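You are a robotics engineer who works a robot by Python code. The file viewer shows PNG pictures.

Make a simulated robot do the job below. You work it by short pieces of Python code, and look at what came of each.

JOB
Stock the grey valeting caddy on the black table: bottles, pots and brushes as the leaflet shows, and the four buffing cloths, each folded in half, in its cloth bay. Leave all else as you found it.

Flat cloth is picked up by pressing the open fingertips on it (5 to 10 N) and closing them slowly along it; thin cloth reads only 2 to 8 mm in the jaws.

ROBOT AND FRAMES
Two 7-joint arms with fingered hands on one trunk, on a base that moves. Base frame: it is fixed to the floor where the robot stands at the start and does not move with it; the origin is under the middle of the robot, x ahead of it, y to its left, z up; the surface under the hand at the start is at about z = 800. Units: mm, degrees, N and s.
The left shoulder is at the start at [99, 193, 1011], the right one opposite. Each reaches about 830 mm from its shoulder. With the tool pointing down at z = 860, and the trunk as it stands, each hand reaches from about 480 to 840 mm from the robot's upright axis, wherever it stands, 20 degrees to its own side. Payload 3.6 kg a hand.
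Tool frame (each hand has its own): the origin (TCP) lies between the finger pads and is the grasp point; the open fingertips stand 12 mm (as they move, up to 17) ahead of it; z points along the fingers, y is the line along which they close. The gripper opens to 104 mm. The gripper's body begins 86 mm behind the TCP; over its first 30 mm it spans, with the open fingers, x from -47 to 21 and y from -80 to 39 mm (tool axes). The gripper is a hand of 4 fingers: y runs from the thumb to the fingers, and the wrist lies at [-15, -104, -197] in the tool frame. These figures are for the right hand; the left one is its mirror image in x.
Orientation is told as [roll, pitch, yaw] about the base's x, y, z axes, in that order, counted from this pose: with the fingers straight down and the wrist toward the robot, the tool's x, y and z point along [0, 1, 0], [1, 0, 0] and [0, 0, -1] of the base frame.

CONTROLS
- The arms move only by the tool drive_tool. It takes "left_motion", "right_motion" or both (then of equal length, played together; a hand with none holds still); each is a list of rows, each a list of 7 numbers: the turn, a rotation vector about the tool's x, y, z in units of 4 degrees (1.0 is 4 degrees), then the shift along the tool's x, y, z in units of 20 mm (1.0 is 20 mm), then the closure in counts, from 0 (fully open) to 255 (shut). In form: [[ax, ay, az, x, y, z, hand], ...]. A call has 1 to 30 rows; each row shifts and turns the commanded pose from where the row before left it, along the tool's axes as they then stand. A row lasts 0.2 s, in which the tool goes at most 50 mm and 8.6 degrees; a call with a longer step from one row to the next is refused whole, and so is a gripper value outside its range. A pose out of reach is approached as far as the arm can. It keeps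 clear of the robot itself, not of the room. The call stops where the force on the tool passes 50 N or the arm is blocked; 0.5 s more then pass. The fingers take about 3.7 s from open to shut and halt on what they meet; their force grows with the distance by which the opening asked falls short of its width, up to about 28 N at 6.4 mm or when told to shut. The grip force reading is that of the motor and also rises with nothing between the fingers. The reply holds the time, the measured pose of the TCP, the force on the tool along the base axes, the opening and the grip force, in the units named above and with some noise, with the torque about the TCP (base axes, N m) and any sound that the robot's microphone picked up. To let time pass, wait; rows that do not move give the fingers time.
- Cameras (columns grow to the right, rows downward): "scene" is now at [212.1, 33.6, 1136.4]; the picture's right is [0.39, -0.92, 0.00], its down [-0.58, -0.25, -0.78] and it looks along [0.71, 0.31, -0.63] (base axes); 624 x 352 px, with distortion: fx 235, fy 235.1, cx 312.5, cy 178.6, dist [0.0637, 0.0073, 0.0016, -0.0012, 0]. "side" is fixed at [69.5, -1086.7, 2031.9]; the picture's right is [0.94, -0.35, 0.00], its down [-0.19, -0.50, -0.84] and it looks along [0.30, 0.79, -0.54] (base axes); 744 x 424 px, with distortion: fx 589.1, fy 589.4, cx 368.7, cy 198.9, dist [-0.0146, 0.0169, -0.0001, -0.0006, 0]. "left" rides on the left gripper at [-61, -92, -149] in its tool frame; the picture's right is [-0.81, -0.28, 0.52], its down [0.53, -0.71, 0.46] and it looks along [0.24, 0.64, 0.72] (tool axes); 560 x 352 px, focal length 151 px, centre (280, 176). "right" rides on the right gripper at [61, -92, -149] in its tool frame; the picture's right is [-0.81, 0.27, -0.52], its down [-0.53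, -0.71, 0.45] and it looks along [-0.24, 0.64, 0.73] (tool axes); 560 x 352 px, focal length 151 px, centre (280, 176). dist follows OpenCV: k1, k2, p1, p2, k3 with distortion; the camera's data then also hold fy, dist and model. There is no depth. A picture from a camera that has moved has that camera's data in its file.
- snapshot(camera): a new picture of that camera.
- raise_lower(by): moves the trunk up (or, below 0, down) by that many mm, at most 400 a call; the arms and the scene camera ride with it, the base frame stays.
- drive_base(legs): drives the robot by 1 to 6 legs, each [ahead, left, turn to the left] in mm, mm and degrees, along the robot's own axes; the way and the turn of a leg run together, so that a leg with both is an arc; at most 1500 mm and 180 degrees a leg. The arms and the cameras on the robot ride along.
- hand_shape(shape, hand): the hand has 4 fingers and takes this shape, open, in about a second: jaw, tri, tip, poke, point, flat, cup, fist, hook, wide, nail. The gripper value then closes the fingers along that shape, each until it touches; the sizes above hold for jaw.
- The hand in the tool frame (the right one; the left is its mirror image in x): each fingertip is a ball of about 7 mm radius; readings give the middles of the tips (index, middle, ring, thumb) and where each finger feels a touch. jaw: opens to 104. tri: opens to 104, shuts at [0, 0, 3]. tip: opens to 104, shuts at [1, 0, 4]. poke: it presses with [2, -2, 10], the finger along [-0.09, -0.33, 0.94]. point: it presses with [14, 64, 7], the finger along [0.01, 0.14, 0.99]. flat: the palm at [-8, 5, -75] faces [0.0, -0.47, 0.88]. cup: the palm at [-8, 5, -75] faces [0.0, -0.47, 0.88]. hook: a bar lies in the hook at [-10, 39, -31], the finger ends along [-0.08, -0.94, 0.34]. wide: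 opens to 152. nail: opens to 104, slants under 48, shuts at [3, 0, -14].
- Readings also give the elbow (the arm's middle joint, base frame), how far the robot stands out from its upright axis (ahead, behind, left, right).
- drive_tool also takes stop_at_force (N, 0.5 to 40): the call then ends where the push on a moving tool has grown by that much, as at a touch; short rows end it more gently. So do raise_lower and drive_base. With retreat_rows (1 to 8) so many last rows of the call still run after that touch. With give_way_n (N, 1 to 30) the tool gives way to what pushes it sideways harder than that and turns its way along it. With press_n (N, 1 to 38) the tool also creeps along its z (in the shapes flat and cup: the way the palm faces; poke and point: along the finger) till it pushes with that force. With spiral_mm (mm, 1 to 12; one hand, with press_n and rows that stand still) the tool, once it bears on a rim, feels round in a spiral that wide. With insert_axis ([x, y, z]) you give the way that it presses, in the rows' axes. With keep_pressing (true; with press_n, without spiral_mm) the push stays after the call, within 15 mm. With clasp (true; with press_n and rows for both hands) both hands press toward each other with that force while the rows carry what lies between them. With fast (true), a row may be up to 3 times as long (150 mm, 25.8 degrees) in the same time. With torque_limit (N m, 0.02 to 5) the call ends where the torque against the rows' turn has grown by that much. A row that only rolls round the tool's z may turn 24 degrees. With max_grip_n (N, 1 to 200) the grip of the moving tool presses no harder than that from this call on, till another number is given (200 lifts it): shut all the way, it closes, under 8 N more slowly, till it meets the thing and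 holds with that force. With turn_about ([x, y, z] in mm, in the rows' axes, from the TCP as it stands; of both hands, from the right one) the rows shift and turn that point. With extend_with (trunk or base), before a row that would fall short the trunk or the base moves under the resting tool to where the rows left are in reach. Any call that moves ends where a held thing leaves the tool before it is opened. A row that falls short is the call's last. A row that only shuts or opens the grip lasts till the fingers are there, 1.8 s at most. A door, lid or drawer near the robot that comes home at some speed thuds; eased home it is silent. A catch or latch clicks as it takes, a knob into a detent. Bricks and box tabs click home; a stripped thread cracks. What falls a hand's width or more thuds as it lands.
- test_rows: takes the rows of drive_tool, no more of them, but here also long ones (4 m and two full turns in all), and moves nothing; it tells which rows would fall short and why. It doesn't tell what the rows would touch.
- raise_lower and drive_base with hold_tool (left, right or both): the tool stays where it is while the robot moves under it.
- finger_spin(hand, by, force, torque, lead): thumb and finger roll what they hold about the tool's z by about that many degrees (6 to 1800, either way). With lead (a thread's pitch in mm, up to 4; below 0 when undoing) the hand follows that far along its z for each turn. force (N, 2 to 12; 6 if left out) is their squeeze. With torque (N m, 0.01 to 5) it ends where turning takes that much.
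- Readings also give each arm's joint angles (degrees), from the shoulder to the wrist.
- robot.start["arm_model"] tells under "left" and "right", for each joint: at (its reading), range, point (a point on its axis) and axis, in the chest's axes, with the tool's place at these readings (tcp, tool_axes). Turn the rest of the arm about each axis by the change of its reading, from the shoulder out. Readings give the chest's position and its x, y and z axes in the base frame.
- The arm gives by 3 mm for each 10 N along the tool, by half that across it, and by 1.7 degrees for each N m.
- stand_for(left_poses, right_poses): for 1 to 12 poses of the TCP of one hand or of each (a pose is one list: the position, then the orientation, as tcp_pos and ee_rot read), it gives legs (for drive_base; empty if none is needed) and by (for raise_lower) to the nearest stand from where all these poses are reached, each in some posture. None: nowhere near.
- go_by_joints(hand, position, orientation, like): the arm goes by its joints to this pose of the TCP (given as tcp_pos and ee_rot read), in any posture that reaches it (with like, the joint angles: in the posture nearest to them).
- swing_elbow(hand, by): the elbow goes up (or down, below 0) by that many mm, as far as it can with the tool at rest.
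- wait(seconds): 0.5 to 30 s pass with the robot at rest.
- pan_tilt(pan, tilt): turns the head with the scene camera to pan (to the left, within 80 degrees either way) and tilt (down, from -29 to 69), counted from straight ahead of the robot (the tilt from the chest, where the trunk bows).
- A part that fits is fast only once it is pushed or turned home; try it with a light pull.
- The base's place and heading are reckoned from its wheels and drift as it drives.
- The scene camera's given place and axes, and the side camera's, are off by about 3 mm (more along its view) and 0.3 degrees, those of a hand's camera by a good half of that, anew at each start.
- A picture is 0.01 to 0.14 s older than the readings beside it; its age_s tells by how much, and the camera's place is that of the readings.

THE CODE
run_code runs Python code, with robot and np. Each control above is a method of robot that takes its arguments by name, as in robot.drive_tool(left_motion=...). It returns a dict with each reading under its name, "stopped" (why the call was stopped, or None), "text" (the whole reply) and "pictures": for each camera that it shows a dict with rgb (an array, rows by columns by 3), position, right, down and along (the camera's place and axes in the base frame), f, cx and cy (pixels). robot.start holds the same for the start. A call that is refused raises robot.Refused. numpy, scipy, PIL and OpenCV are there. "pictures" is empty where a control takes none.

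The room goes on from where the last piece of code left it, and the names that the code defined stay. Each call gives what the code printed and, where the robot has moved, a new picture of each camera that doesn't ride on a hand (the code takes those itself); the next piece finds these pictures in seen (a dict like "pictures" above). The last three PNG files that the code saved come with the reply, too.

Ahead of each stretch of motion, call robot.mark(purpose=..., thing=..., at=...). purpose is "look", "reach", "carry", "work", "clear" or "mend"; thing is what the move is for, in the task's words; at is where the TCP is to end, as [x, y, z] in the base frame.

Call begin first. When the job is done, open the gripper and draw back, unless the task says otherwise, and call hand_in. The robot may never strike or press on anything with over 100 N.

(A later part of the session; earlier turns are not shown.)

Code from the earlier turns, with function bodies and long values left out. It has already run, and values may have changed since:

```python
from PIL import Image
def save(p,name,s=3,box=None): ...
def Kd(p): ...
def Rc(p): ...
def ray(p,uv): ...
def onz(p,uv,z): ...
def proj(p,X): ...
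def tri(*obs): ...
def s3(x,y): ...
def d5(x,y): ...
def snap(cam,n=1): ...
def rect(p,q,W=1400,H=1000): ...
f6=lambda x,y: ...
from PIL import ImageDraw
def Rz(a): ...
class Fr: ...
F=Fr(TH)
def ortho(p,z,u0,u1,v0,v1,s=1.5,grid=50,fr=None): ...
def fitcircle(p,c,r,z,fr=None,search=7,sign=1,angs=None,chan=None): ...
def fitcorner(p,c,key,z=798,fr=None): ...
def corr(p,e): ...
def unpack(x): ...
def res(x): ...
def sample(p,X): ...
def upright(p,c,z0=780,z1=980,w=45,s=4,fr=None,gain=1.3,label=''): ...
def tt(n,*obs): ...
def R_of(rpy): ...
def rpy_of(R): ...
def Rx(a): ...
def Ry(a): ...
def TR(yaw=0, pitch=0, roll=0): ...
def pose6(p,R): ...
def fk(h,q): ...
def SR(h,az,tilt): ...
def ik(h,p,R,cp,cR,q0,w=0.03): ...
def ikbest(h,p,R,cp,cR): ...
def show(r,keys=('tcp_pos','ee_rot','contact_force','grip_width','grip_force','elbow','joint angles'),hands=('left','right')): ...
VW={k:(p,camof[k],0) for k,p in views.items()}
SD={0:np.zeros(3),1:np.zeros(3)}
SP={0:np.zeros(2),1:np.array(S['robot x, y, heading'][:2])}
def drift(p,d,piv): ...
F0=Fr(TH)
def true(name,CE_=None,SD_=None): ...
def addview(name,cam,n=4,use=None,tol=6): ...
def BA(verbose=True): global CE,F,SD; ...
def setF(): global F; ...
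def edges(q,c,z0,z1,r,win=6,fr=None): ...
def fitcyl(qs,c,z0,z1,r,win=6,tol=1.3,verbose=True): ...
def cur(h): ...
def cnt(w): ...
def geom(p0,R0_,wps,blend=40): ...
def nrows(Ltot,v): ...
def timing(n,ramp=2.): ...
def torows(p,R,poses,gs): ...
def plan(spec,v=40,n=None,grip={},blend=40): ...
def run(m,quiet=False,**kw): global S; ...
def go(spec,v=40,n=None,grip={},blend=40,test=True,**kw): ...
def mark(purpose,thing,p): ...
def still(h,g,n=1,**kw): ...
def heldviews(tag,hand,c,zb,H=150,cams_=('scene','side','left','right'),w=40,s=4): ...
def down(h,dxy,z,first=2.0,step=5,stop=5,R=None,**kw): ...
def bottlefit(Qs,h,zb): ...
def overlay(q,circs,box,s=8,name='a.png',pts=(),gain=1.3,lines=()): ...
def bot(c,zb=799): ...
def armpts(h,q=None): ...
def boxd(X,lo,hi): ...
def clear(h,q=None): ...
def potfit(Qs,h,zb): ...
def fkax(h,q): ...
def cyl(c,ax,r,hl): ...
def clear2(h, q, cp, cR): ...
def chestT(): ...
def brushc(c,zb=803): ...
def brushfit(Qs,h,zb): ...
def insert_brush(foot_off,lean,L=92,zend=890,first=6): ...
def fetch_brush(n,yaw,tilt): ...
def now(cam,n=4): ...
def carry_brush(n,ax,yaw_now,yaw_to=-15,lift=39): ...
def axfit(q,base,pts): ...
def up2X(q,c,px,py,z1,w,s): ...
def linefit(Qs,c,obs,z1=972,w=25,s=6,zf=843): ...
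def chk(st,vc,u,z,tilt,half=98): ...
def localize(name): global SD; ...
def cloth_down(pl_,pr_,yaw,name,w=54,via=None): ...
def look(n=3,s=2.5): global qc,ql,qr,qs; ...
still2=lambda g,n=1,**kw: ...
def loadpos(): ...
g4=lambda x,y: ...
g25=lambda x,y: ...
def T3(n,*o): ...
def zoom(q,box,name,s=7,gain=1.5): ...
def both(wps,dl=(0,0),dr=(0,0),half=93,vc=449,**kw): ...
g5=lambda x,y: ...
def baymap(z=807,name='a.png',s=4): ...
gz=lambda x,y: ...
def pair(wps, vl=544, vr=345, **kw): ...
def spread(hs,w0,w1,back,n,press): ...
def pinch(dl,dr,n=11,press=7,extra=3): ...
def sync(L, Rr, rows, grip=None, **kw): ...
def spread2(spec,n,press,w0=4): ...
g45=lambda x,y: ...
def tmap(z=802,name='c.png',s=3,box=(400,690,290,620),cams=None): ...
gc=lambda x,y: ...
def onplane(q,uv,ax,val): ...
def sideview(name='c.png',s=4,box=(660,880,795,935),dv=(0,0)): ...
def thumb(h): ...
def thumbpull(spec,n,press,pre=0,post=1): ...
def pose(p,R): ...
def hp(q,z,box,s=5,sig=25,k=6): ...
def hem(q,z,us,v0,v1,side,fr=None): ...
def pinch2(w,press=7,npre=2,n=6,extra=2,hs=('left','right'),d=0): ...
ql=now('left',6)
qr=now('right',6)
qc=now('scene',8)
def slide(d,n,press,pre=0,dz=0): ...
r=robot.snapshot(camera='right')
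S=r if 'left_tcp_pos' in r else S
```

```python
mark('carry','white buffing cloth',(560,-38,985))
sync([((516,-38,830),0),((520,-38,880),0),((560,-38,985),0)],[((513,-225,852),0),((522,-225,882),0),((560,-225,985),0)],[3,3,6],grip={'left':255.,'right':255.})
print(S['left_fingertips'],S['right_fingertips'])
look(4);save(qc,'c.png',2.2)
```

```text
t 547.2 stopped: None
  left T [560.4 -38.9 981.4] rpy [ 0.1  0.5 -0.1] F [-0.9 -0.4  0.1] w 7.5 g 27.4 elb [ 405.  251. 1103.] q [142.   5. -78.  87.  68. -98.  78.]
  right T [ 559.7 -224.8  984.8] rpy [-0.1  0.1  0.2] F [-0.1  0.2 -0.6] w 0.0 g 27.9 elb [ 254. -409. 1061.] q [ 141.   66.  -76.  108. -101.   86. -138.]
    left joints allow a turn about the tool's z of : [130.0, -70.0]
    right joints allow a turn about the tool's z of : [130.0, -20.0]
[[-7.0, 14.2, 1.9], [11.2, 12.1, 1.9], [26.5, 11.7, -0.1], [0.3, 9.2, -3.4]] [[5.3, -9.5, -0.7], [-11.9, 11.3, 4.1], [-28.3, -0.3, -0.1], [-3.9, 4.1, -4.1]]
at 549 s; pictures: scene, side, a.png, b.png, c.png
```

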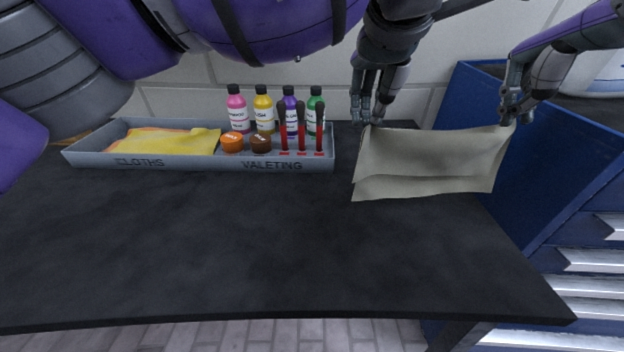

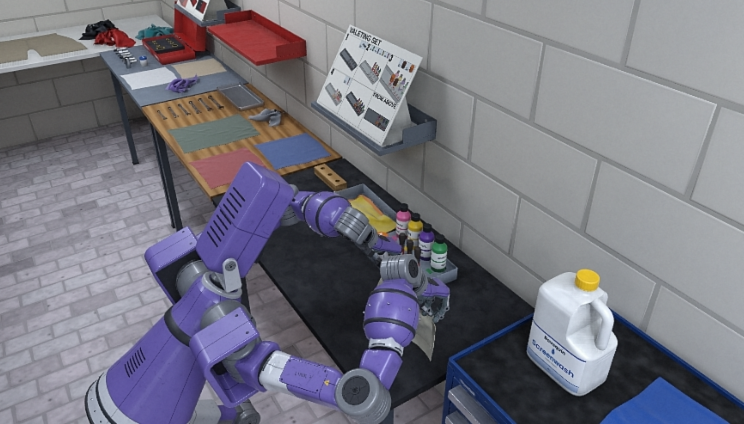

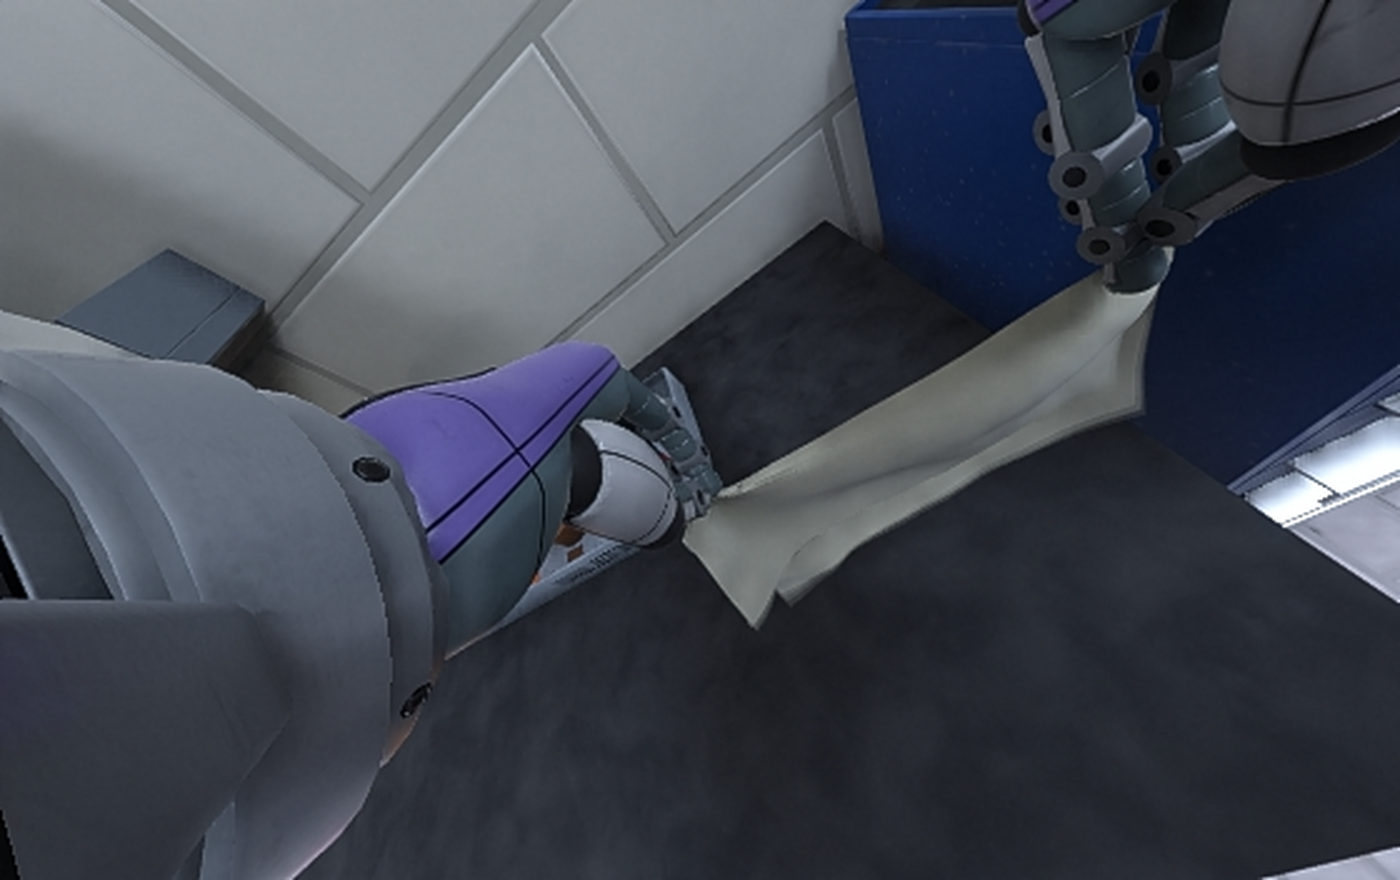

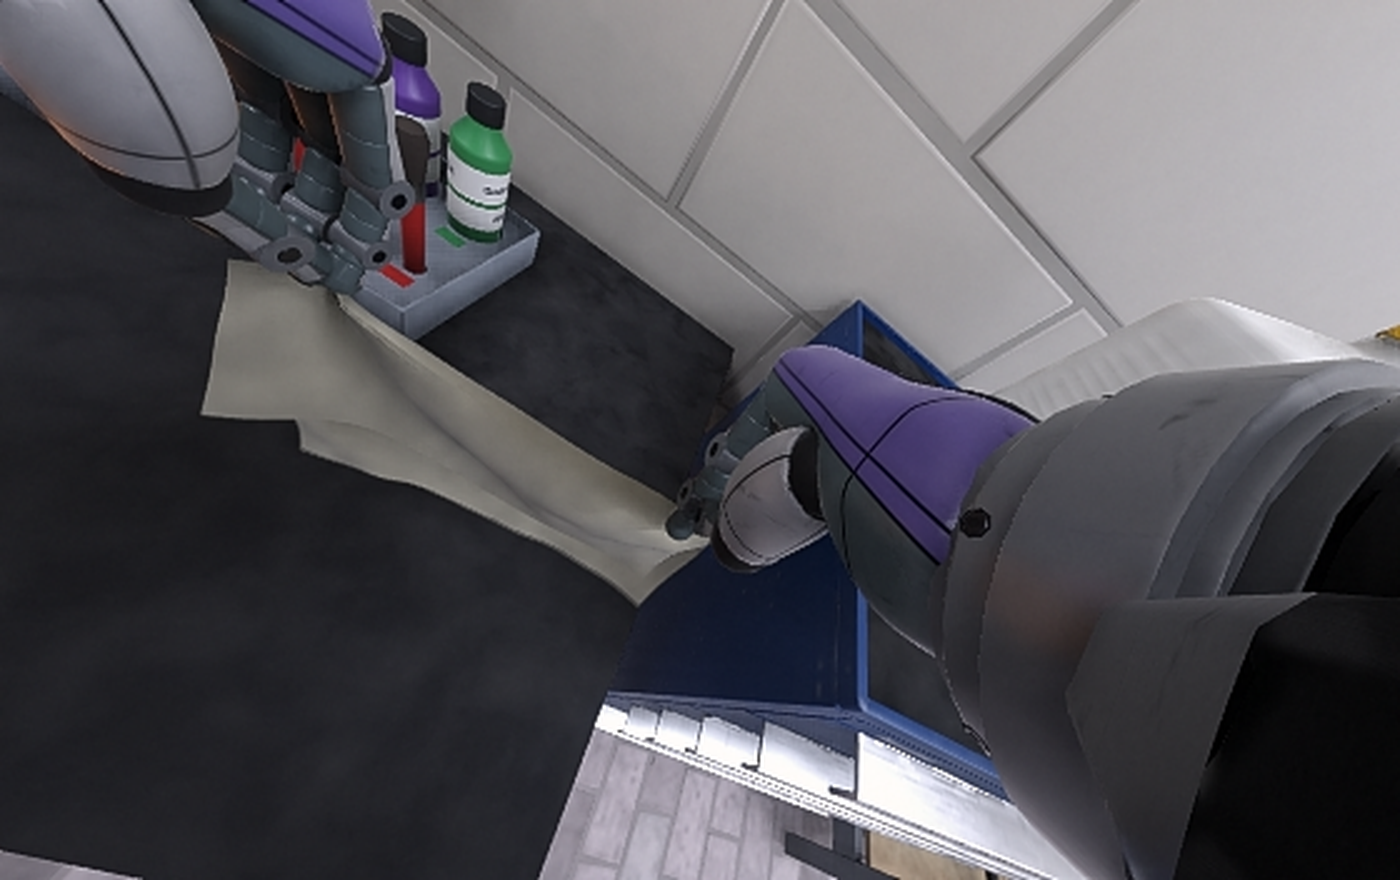

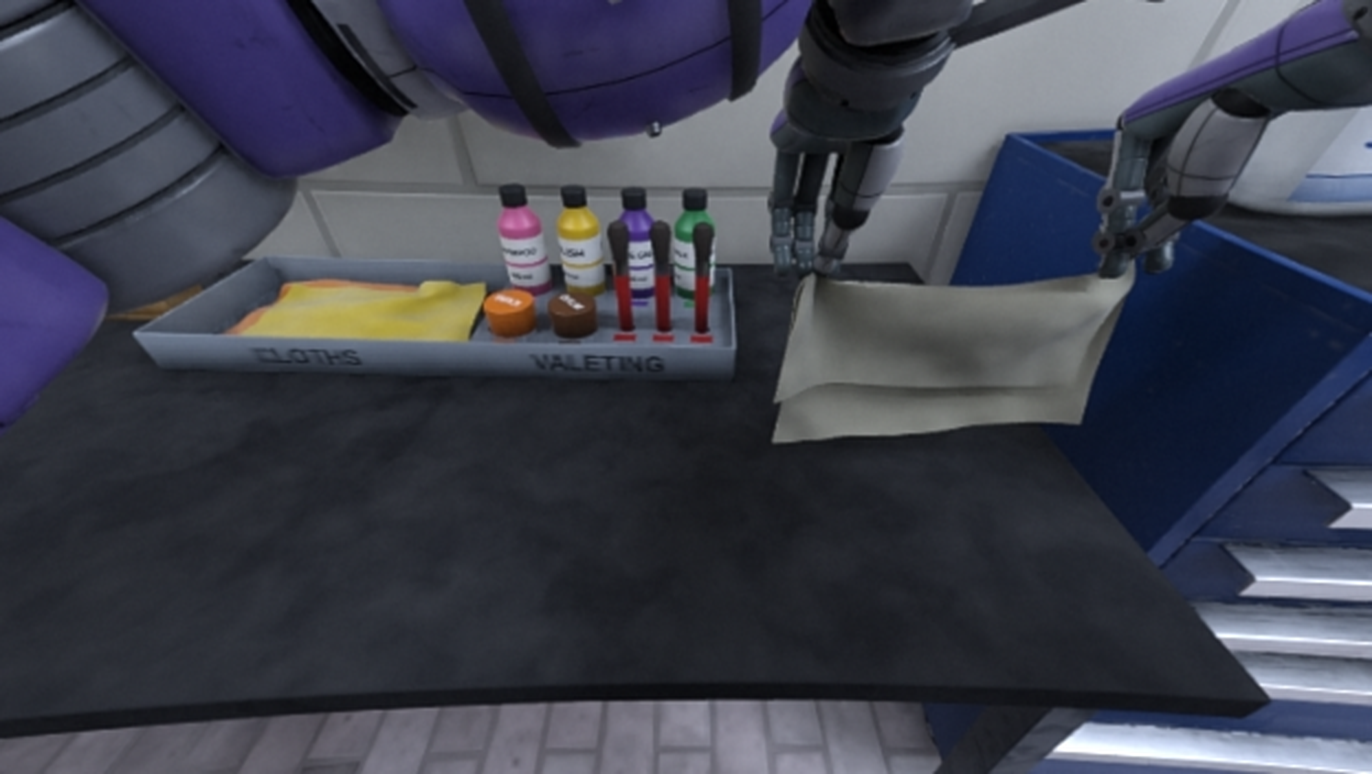

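```python
look(4)
zoom(qc,(335,110,535,215),'c.png',7,1.6);zoom(ql,(260,85,480,265),'a.png',6,1.7);zoom(qr,(70,90,300,255),'b.png',6,1.7)
```

```text
at 549 s; pictures: c.png, a.png, b.png
```

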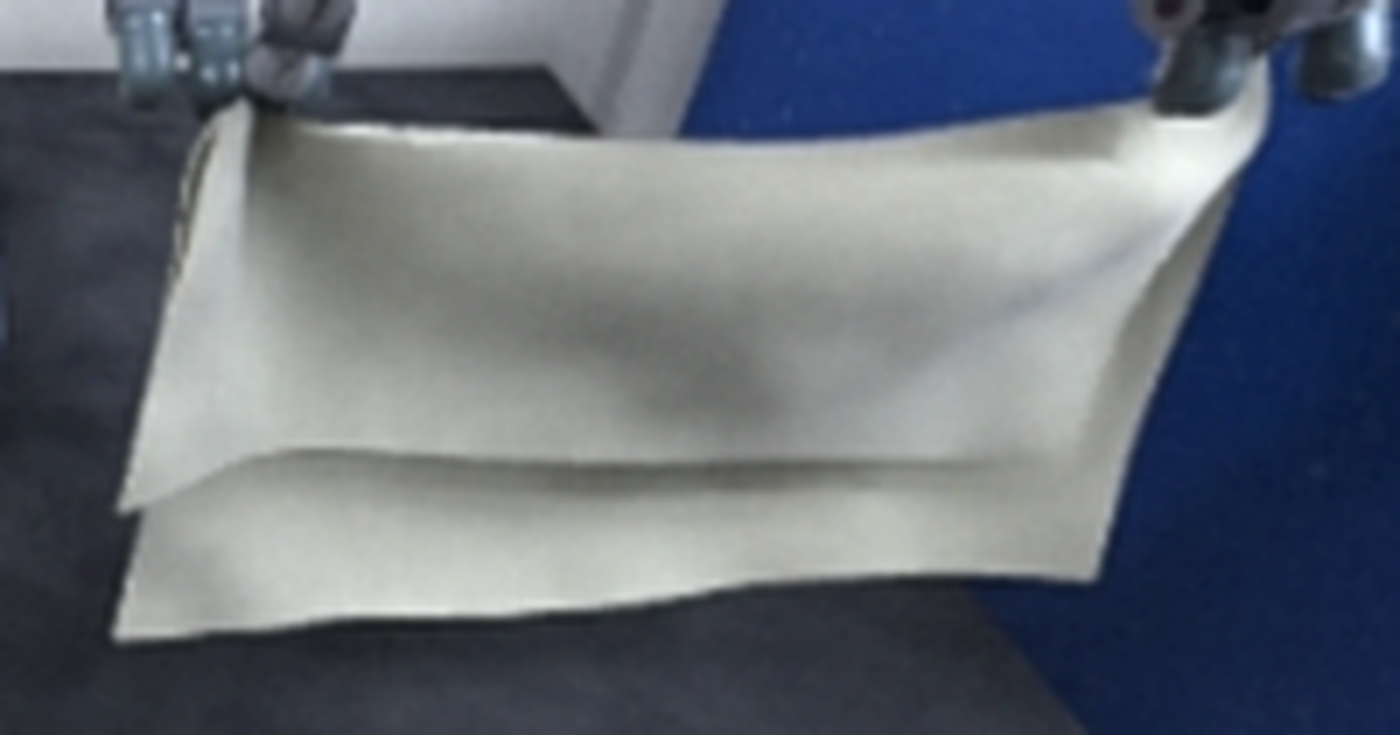

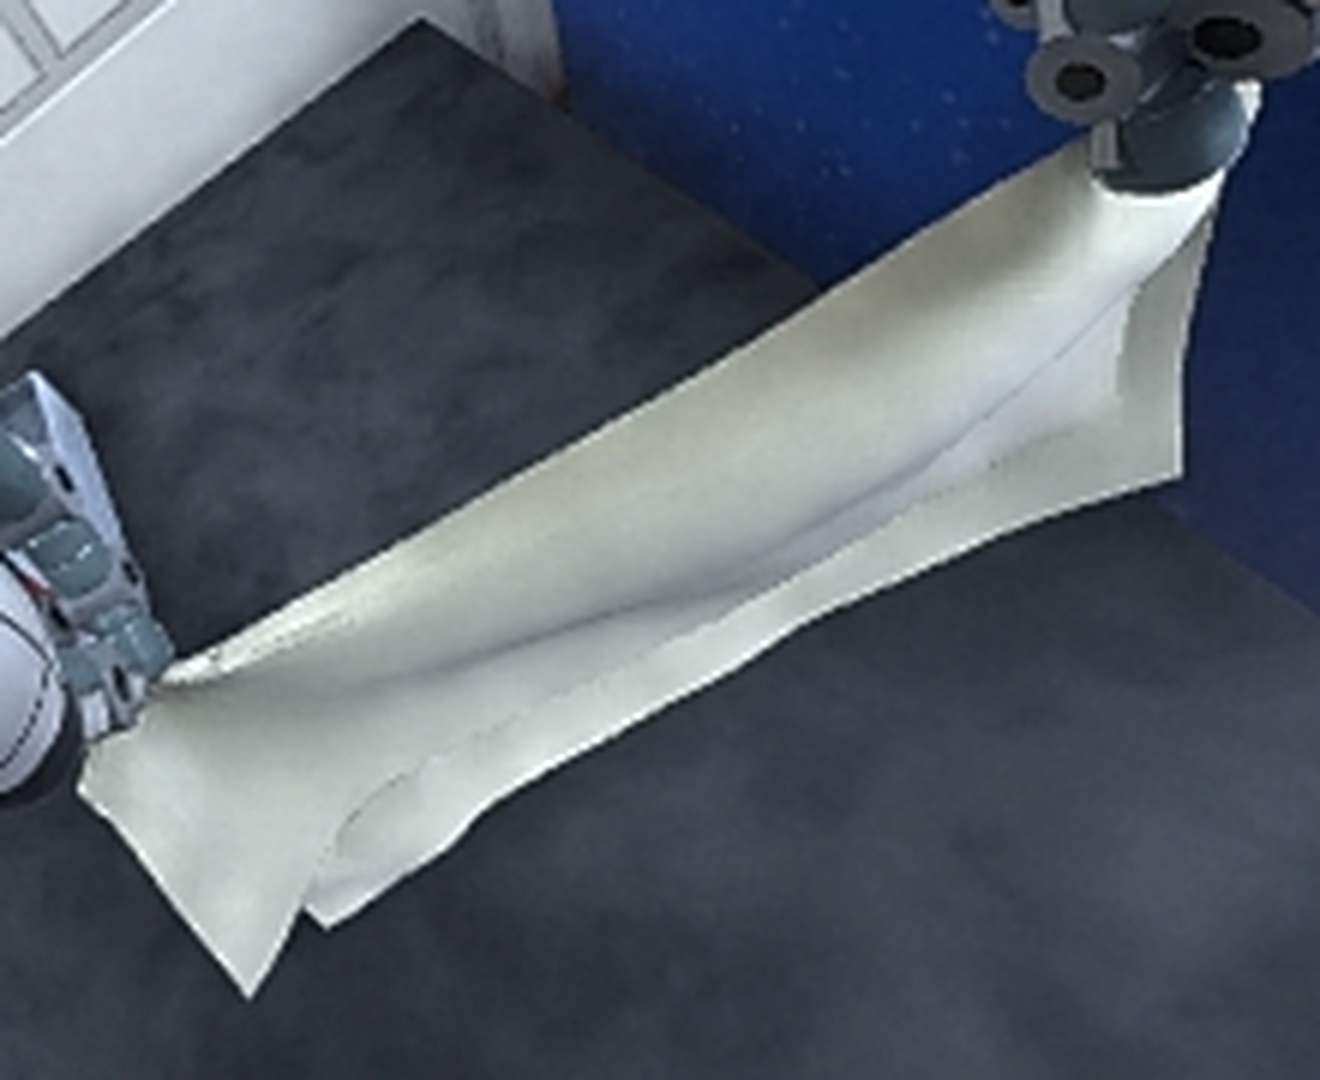

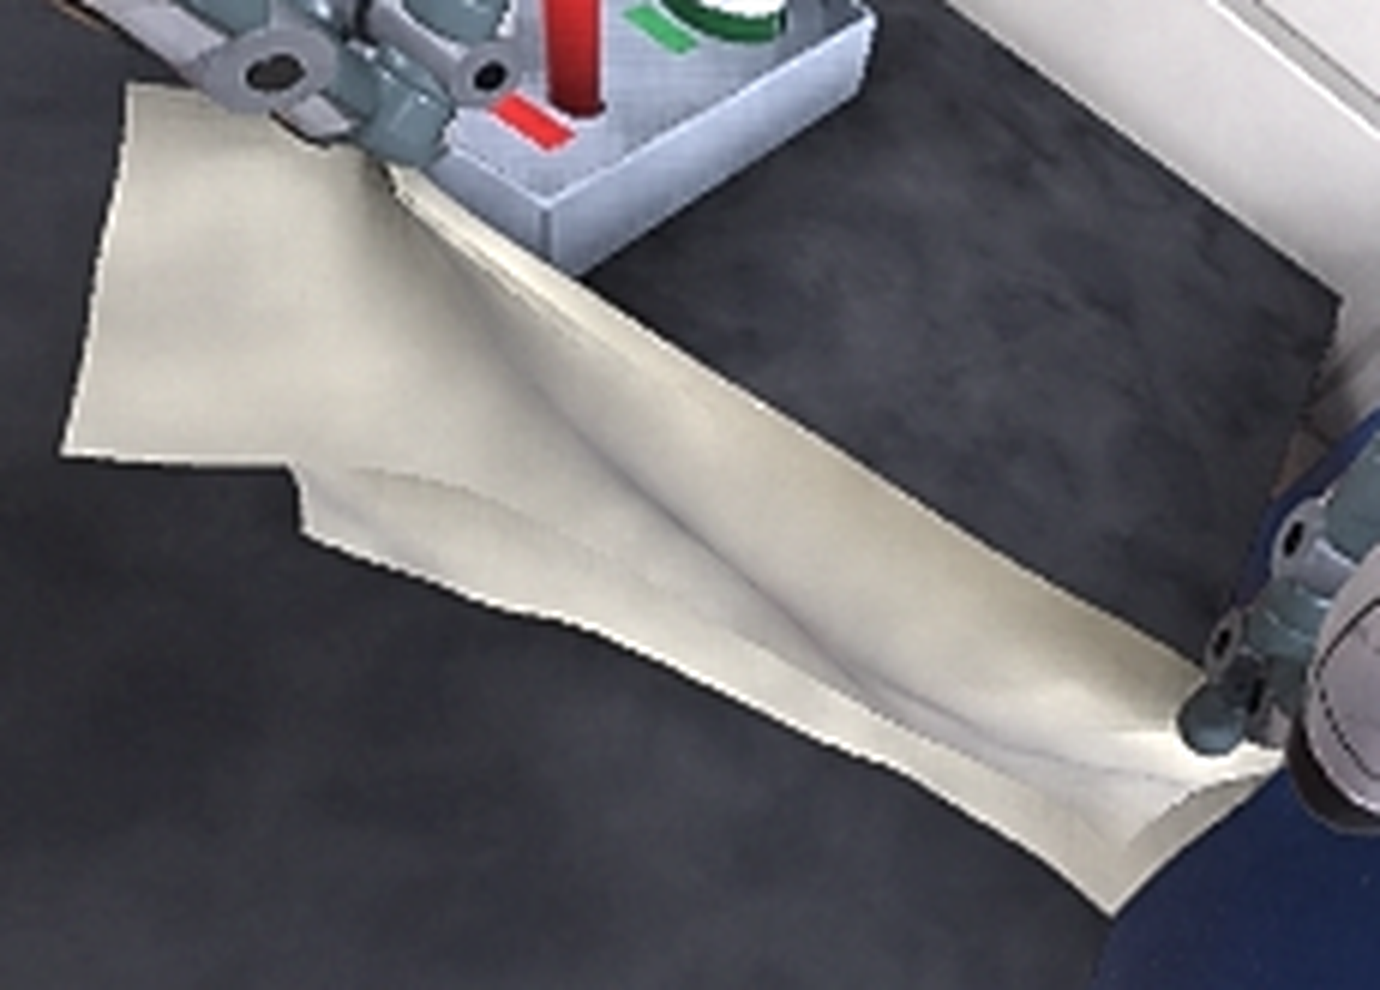

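```python
C=lambda x,y:(qc,(335+x/7-.5,110+y/7-.5));A=lambda x,y:(ql,(260+x/6-.5,85+y/6-.5));B=lambda x,y:(qr,(70+x/6-.5,90+y/6-.5))
T3('nearL',C(118,513),A(248,1000),B(62,457))
T3('farL',C(112,641),A(328,931),B(303,535))
T3('farR',C(1098,581),A(1181,474),B(1112,916))
T3('nearR',C(1075,457),A(1118,400),B(1127,846))
T3('hemkinkL',A(78,790),B(127,85))
for x,y in[(300,450),(500,460),(700,462),(900,462)]: print('near edge',onplane(*C(x,y),0,572))
for x,y in[(300,622),(500,615),(700,592),(900,575)]: print('far edge',onplane(*C(x,y),0,572))
for x,y in[(320,122),(500,135),(700,142),(900,133),(1100,105)]: print('crest',onplane(*C(x,y),0,572))
```

```text
nearL [526.1  -8.  887.6] [array([-0.2,  0.1]), array([ 1. , -0.1]), array([-0.8, -1.1])]
farL [550.1 -16.2 821.7] [array([-0.1,  0.1]), array([ 0.4, -0.1]), array([-0.4, -0.4])]
farR [ 548.8 -262.6  847.8] [array([-0.5,  0. ]), array([ 1. , -0.2]), array([-0.1, -0.2])]
nearR [ 559.2 -248.8  880. ] [array([-0.2, -0.1]), array([0.5, 0.5]), array([ 0.3, -0.3])]
hemkinkL [558.2 -18.3 970.4] [array([0., 0.]), array([ 0., -0.])]
near edge [572.  -63.8 871.5]
near edge [ 572.  -116.8  868.3]
near edge [ 572.  -168.5  867.9]
near edge [ 572.  -218.8  868.1]
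far edge [572.  -74.5 808.6]
far edge [ 572.  -130.6  811.9]
far edge [ 572.  -183.3  821.4]
far edge [ 572.  -234.2  828.5]
crest [572.  -51.8 966.5]
crest [572.  -93.2 963. ]
crest [ 572.  -138.4  960.8]
crest [ 572.  -181.4  962.4]
crest [ 572.  -220.7  968.5]
at 549 s; pictures: none, as the robot has not moved
```

```python
mark('carry','white buffing cloth',(620,543,1003))
S=robot.drive_base(legs=[[0,400,0]]);print(S['stopped'],S['robot x, y, heading'])
STAND=4;SP[4]=np.array(S['robot x, y, heading'][:2])
d=SD[3];c2=np.array([*SP[3],0]);c3=np.array([*SP[4],0]);sh=Rz(d[2])@(c3-c2)+c2+np.array([d[0],d[1],0])-c3
SD[4]=np.array([sh[0],sh[1],d[2]]);setF();show(S)
print(F.t([*S['robot x, y, heading'][:2],0]))
if S['stopped'] is None and S['left_grip_force']>15 and S['right_grip_force']>15:
    sync([((585,470,995),0),((625,543,1003),3)],[((585,284,990),0),((625,357,988),3)],[4,5])
look(4);baymap(843,'c.png',3)
```

```text
None [-87.5, 451.2, 11.3]
t 552.6 stopped: None
  left T [556.8 361.1 981.2] rpy [ 0.1  0.4 -0.6] F [-1.   0.2  0.3] w 7.5 g 27.6 elb [ 405.  651. 1103.] q [142.   5. -78.  87.  68. -98.  78.]
  right T [554.3 175.4 984.7] rpy [-0.2  0.1 -0.4] F [-0.1 -0.2 -0.2] w 0.0 g 27.9 elb [ 247.   -7. 1061.] q [ 141.   66.  -76.  108. -101.   86. -138.]
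[  5.7 458.6   0. ]
t 555.1 stopped: None
  left T [ 625.   541.5 1002.9] rpy [-0.1 -2.8 -0. ] F [-0.9 -0.4  0.3] w 7.5 g 27.9 elb [ 376.  789. 1085.] q [140.  31. -75.  93.  67. -92.  59.]
  right T [625.1 355.6 987.8] rpy [-0.1 -3.  -0. ] F [-0.1  0.1 -0.4] w 0.0 g 27.7 elb [ 362.  108. 1090.] q [ 142.   35.  -80.   96. -111.   87. -121.]
    left joints allow a turn about the tool's z of : [110.0, -100.0]
    right joints allow a turn about the tool's z of : [110.0, -40.0]
at 556 s; pictures: scene, side, a.png, b.png, c.png
```

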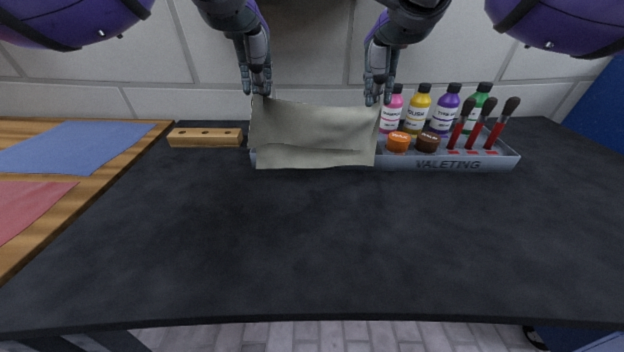

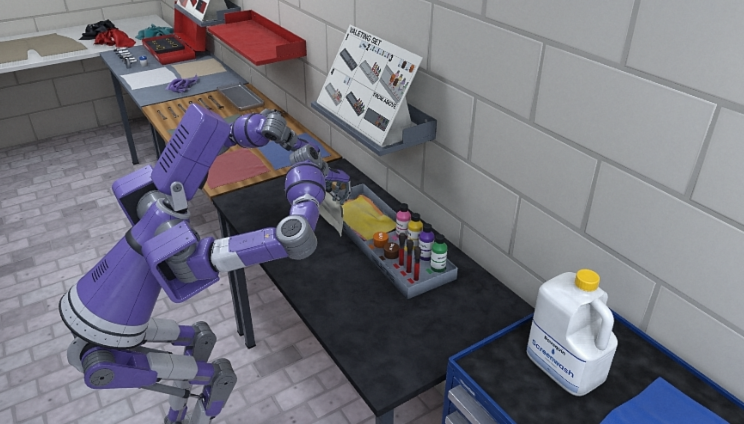

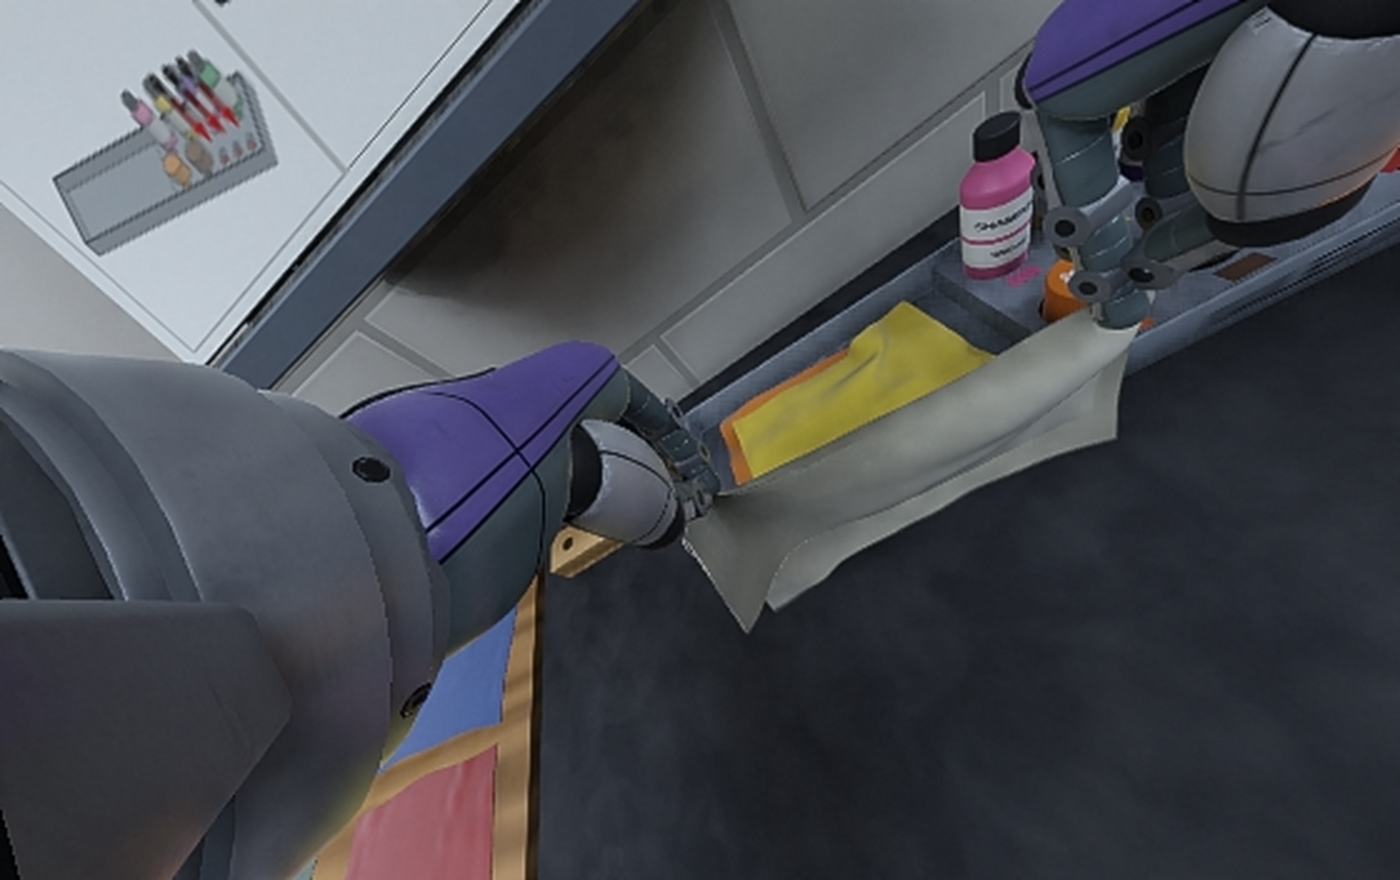

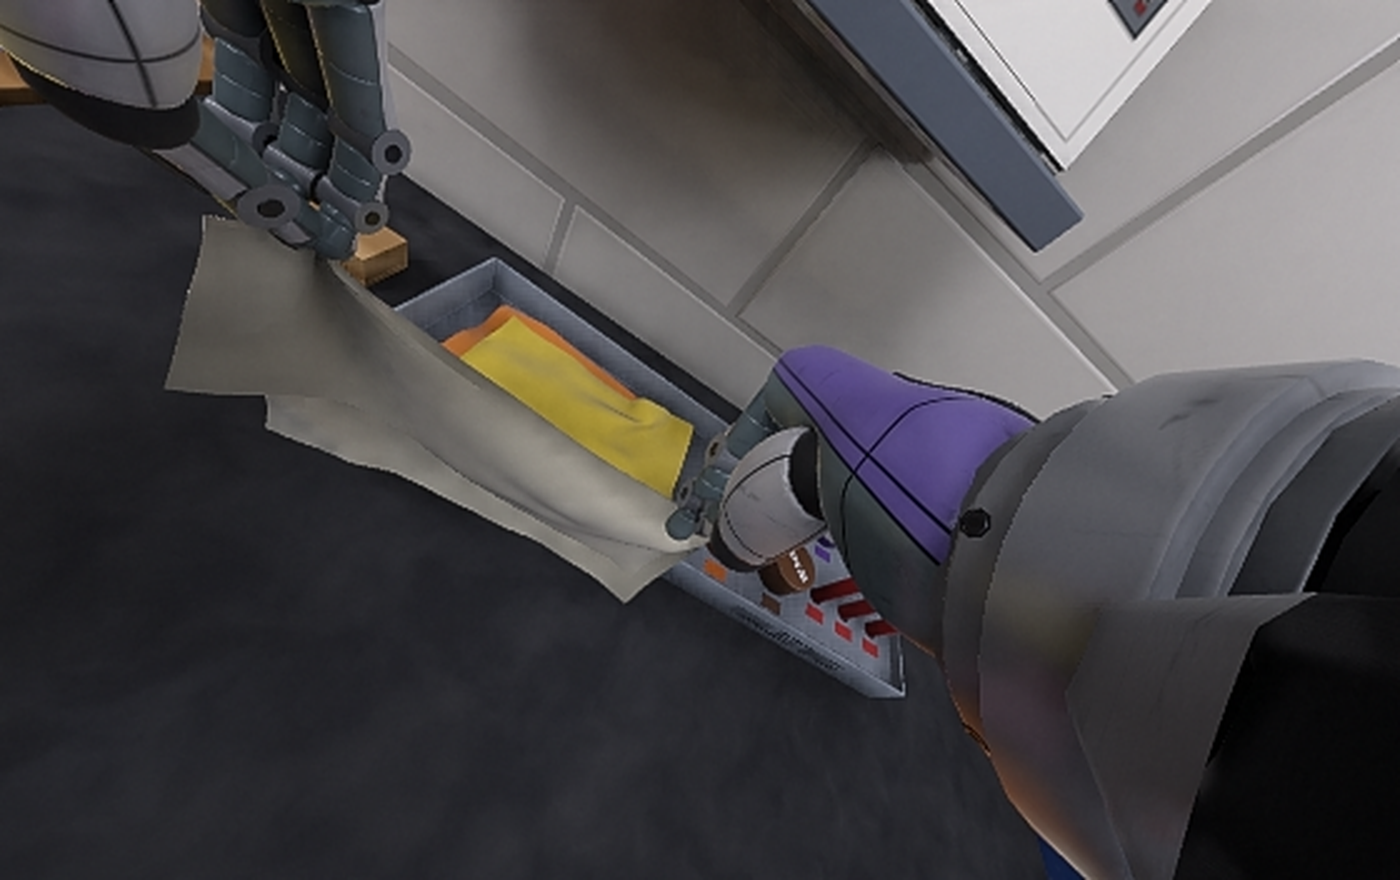

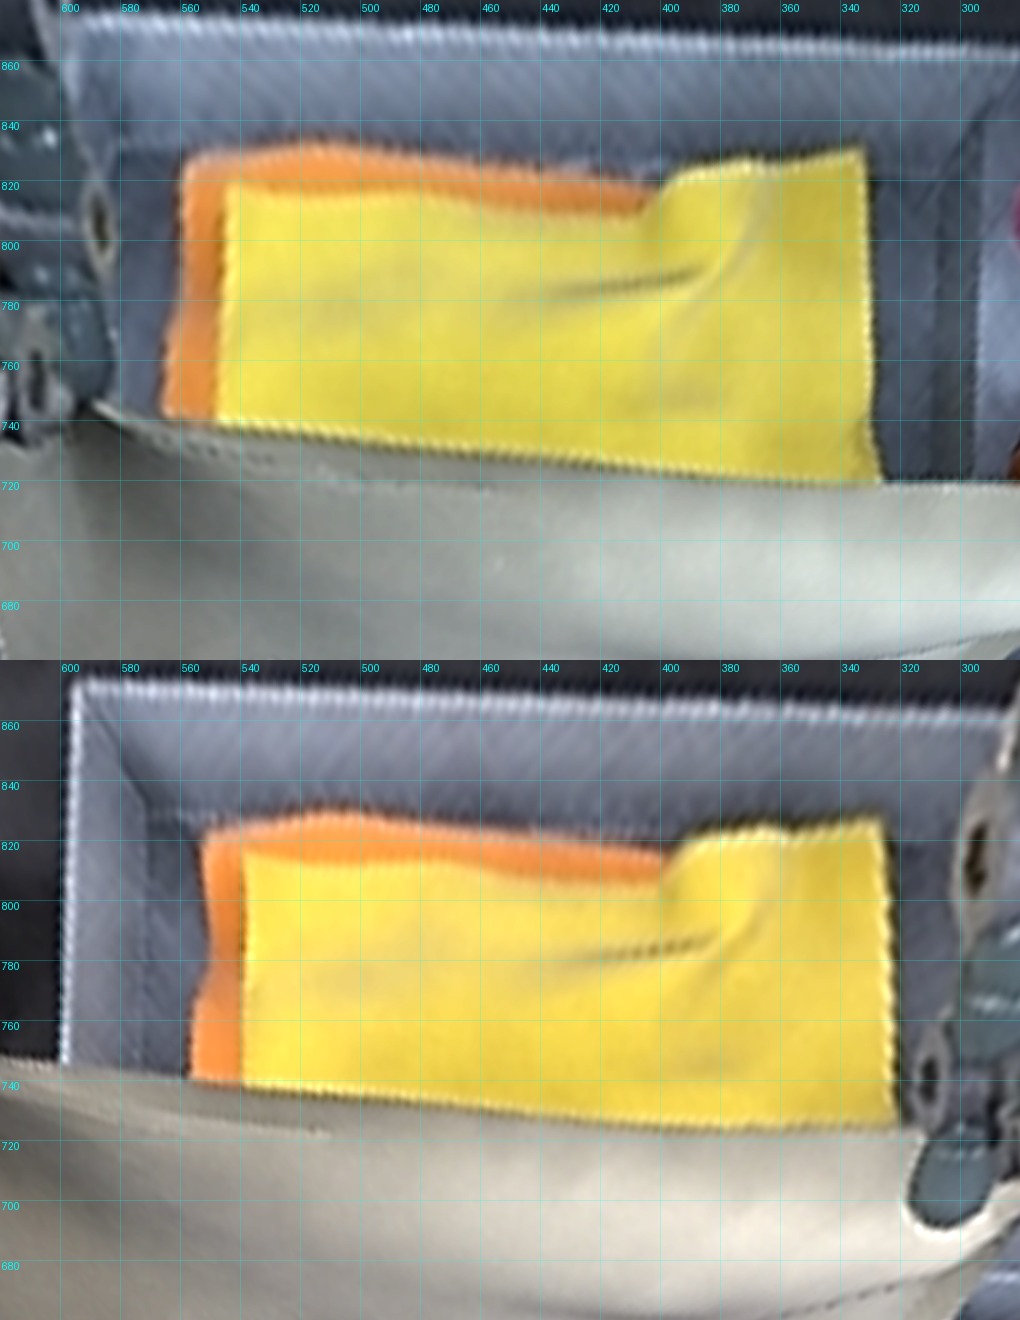

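```python
print({k:(v[1],v[2]) for k,v in VW.items()})
def rimmap(qs_,name,z=843,box=(650,890,-30,630),s=2):
    u0,u1,v0,v1=box;out=[]
    for q in qs_:
        im=ortho(q,z,u0,u1,v0,v1,s,grid=0,fr=F0).astype(float)
        I=Image.fromarray(np.clip(im*1.5,0,255).astype(np.uint8));D=ImageDraw.Draw(I,'RGBA')
        for u in range(int(np.ceil(u0/20)*20),u1,20): D.line([(0,(u1-u)*s),((v1-v0)*s,(u1-u)*s)],fill=(0,255,255,50));D.text((2,(u1-u)*s),str(u),fill=(0,255,255,255))
        for v in range(int(np.ceil(v0/20)*20),v1,20): D.line([((v1-v)*s,0),((v1-v)*s,(u1-u0)*s)],fill=(0,255,255,50));D.text(((v1-v)*s+2,2),str(v),fill=(0,255,255,255))
        out.append(np.array(I))
    Image.fromarray(np.vstack(out)).save(name)
rimmap([qr,qc],'a.png')
old=[k for k,v in VW.items() if v[1]=='scene' and v[2] in(1,2) and not k.startswith('_')]
print(old);rimmap([true(k) for k in old[:3]],'b.png')
```

```text
{'sc': ('scene', 0), 'pl': ('scene', 0), 'side': ('side', 0), 'left': ('left', 0), 'right': ('right', 0), 's1': ('scene', 1), 'l1': ('left', 1), 'r1': ('right', 1), 'r2': ('right', 1), 's2': ('scene', 1), 'pscene': ('scene', 1), 'pside': ('side', 1), 'pleft': ('left', 1), 'pright': ('right', 1), 'uscene': ('scene', 1), 'uside': ('side', 1), 'uleft': ('left', 1), 'uright': ('right', 1), 'l3': ('left', 1), 'r3': ('right', 1), 'yscene': ('scene', 1), 'yside': ('side', 1), 'yleft': ('left', 1), 'l4': ('left', 1), 'y2scene': ('scene', 1), 'y2side': ('side', 1), 'y2left': ('left', 1), 'l5': ('left', 1), 's6': ('scene', 1), 'l6': ('left', 1), 'gscene': ('scene', 1), 'gside': ('side', 1), 'gleft': ('left', 1), 'gright': ('right', 1), 'brscene': ('scene', 1), 'brside': ('side', 1), 'brleft': ('left', 1), 'brright': ('right', 1), 'orscene': ('scene', 1), 'orside': ('side', 1), 'orleft': ('left',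 1), 'orright': ('right', 1), 'l7': ('left', 1), 's7': ('scene', 1), 'r7': ('right', 1), 'kscene': ('scene', 1), 'kside': ('side', 1), 'kleft': ('left', 1), 'kright': ('right', 1), '_left': ('left', 4), '_right': ('right', 4), '_side': ('side', 4), 's8': ('scene', 2), 'l8': ('left', 2), 'r8': ('right', 2), '_scene': ('scene', 4)}
['s1', 's2', 'pscene', 'uscene', 'yscene', 'y2scene', 's6', 'gscene', 'brscene', 'orscene', 's7', 'kscene', 's8']
at 556 s; pictures: a.png, b.png
```

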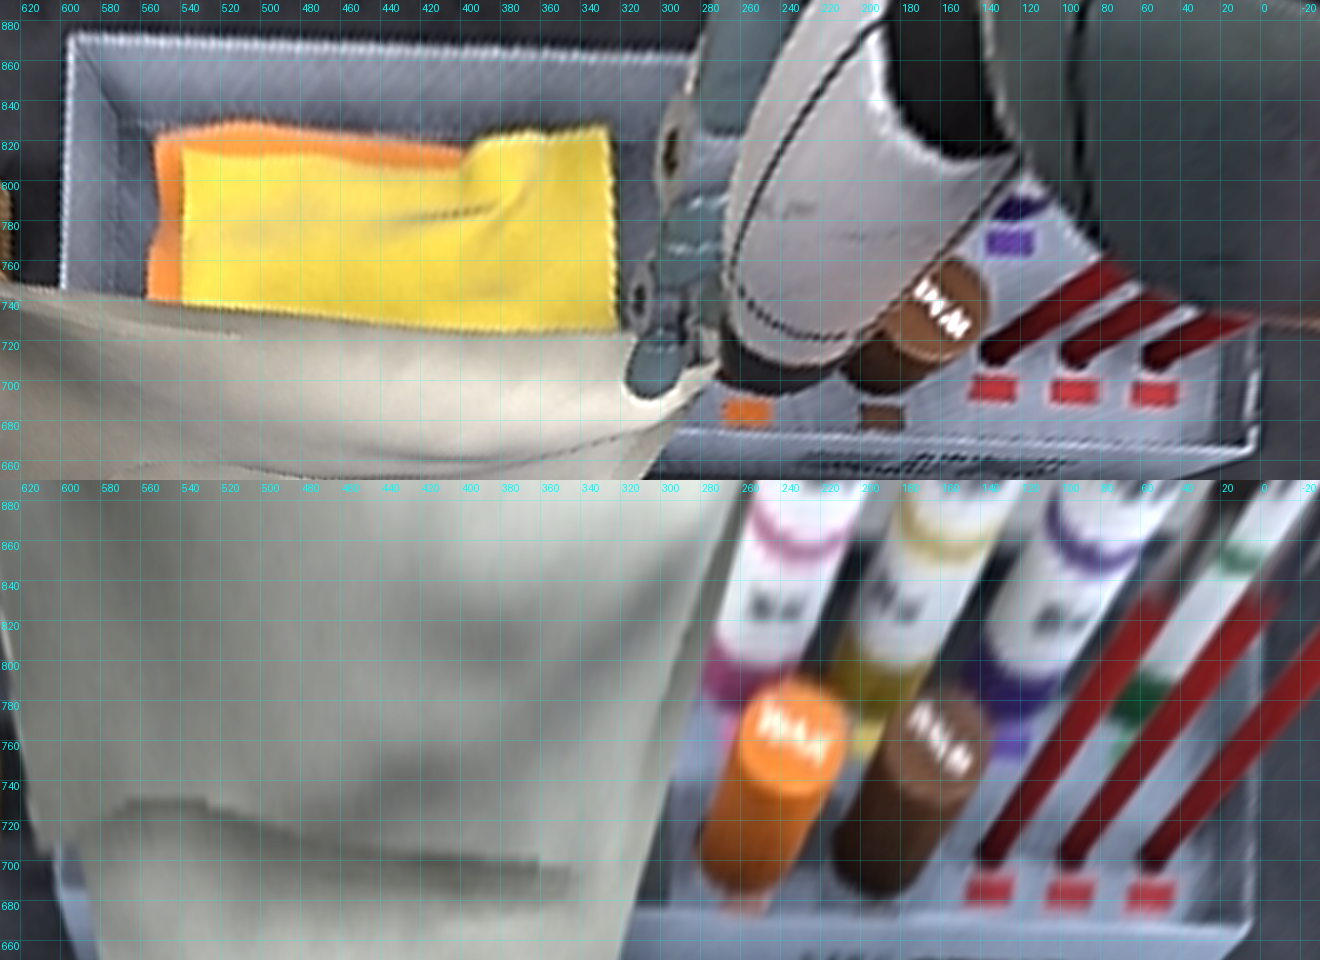

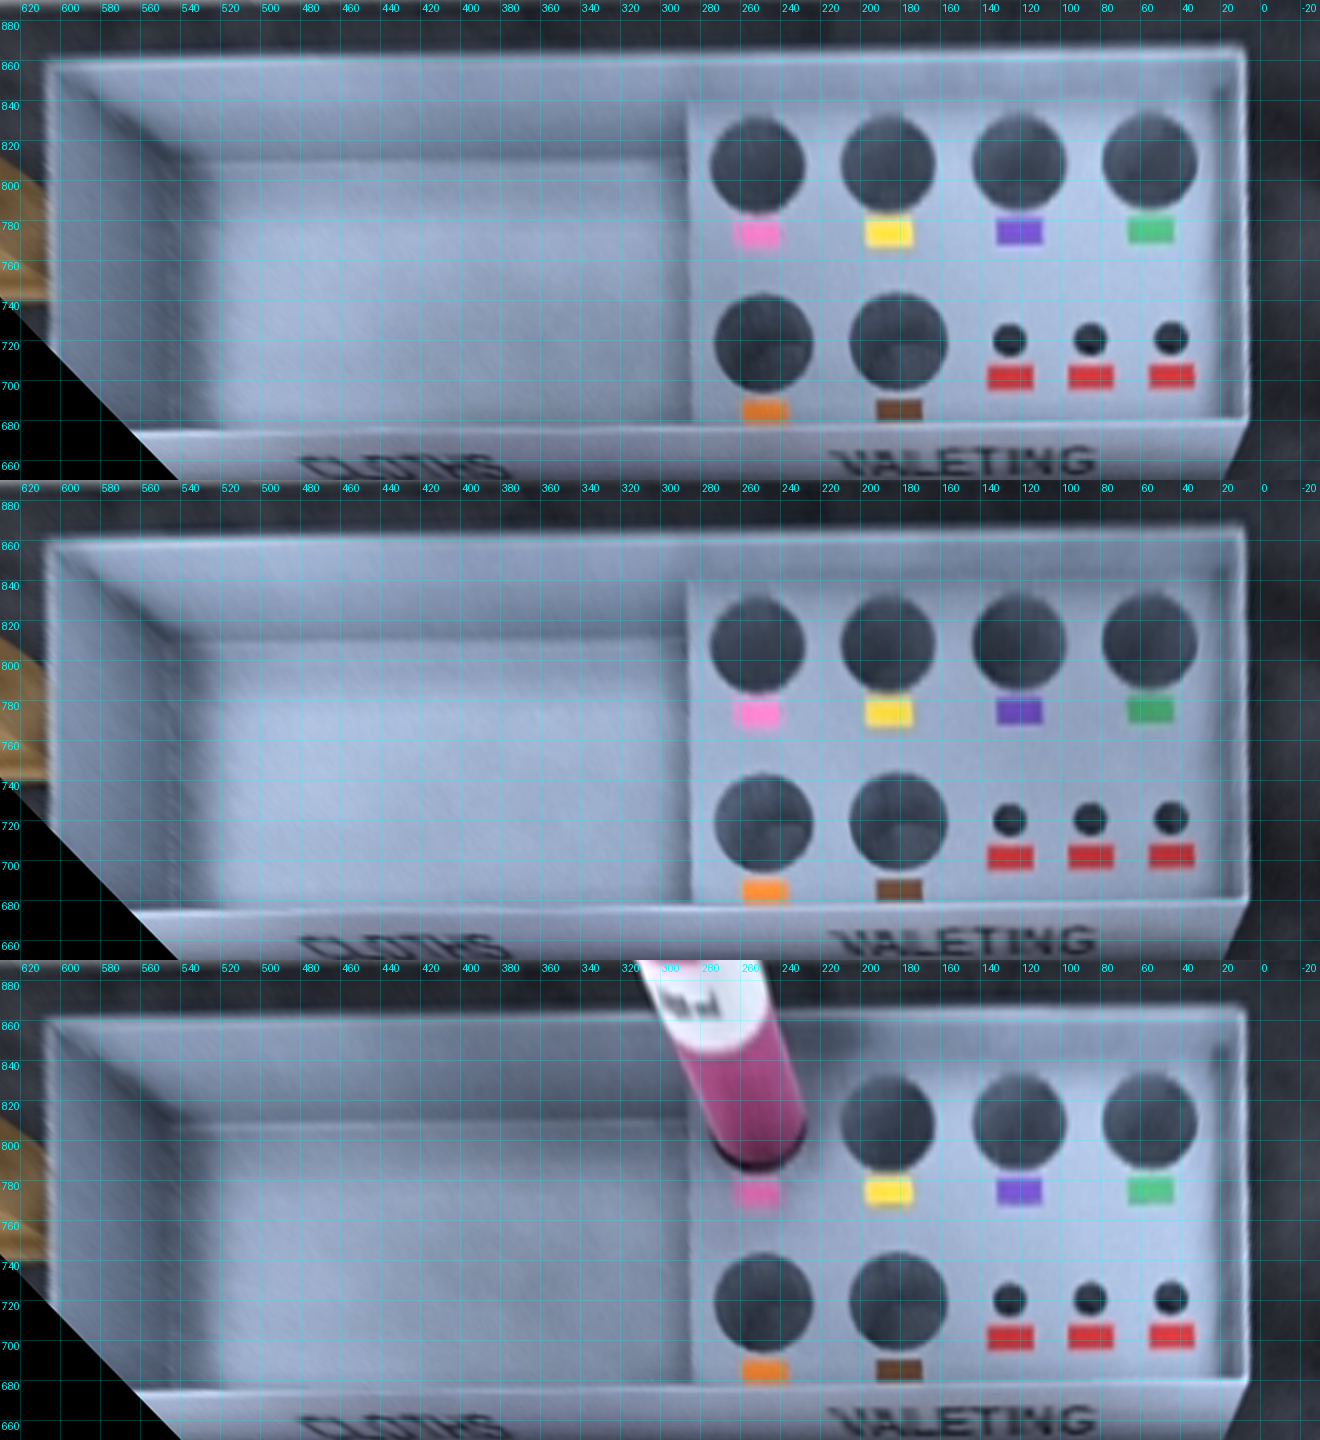

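```python
rimmap([true('s8'),qc],'a.png',z=799,box=(340,920,-340,900),s=1.1)
rimmap([true('kscene'),true('s8'),qc],'b.png')
```

```text
at 556 s; pictures: a.png, b.png
```

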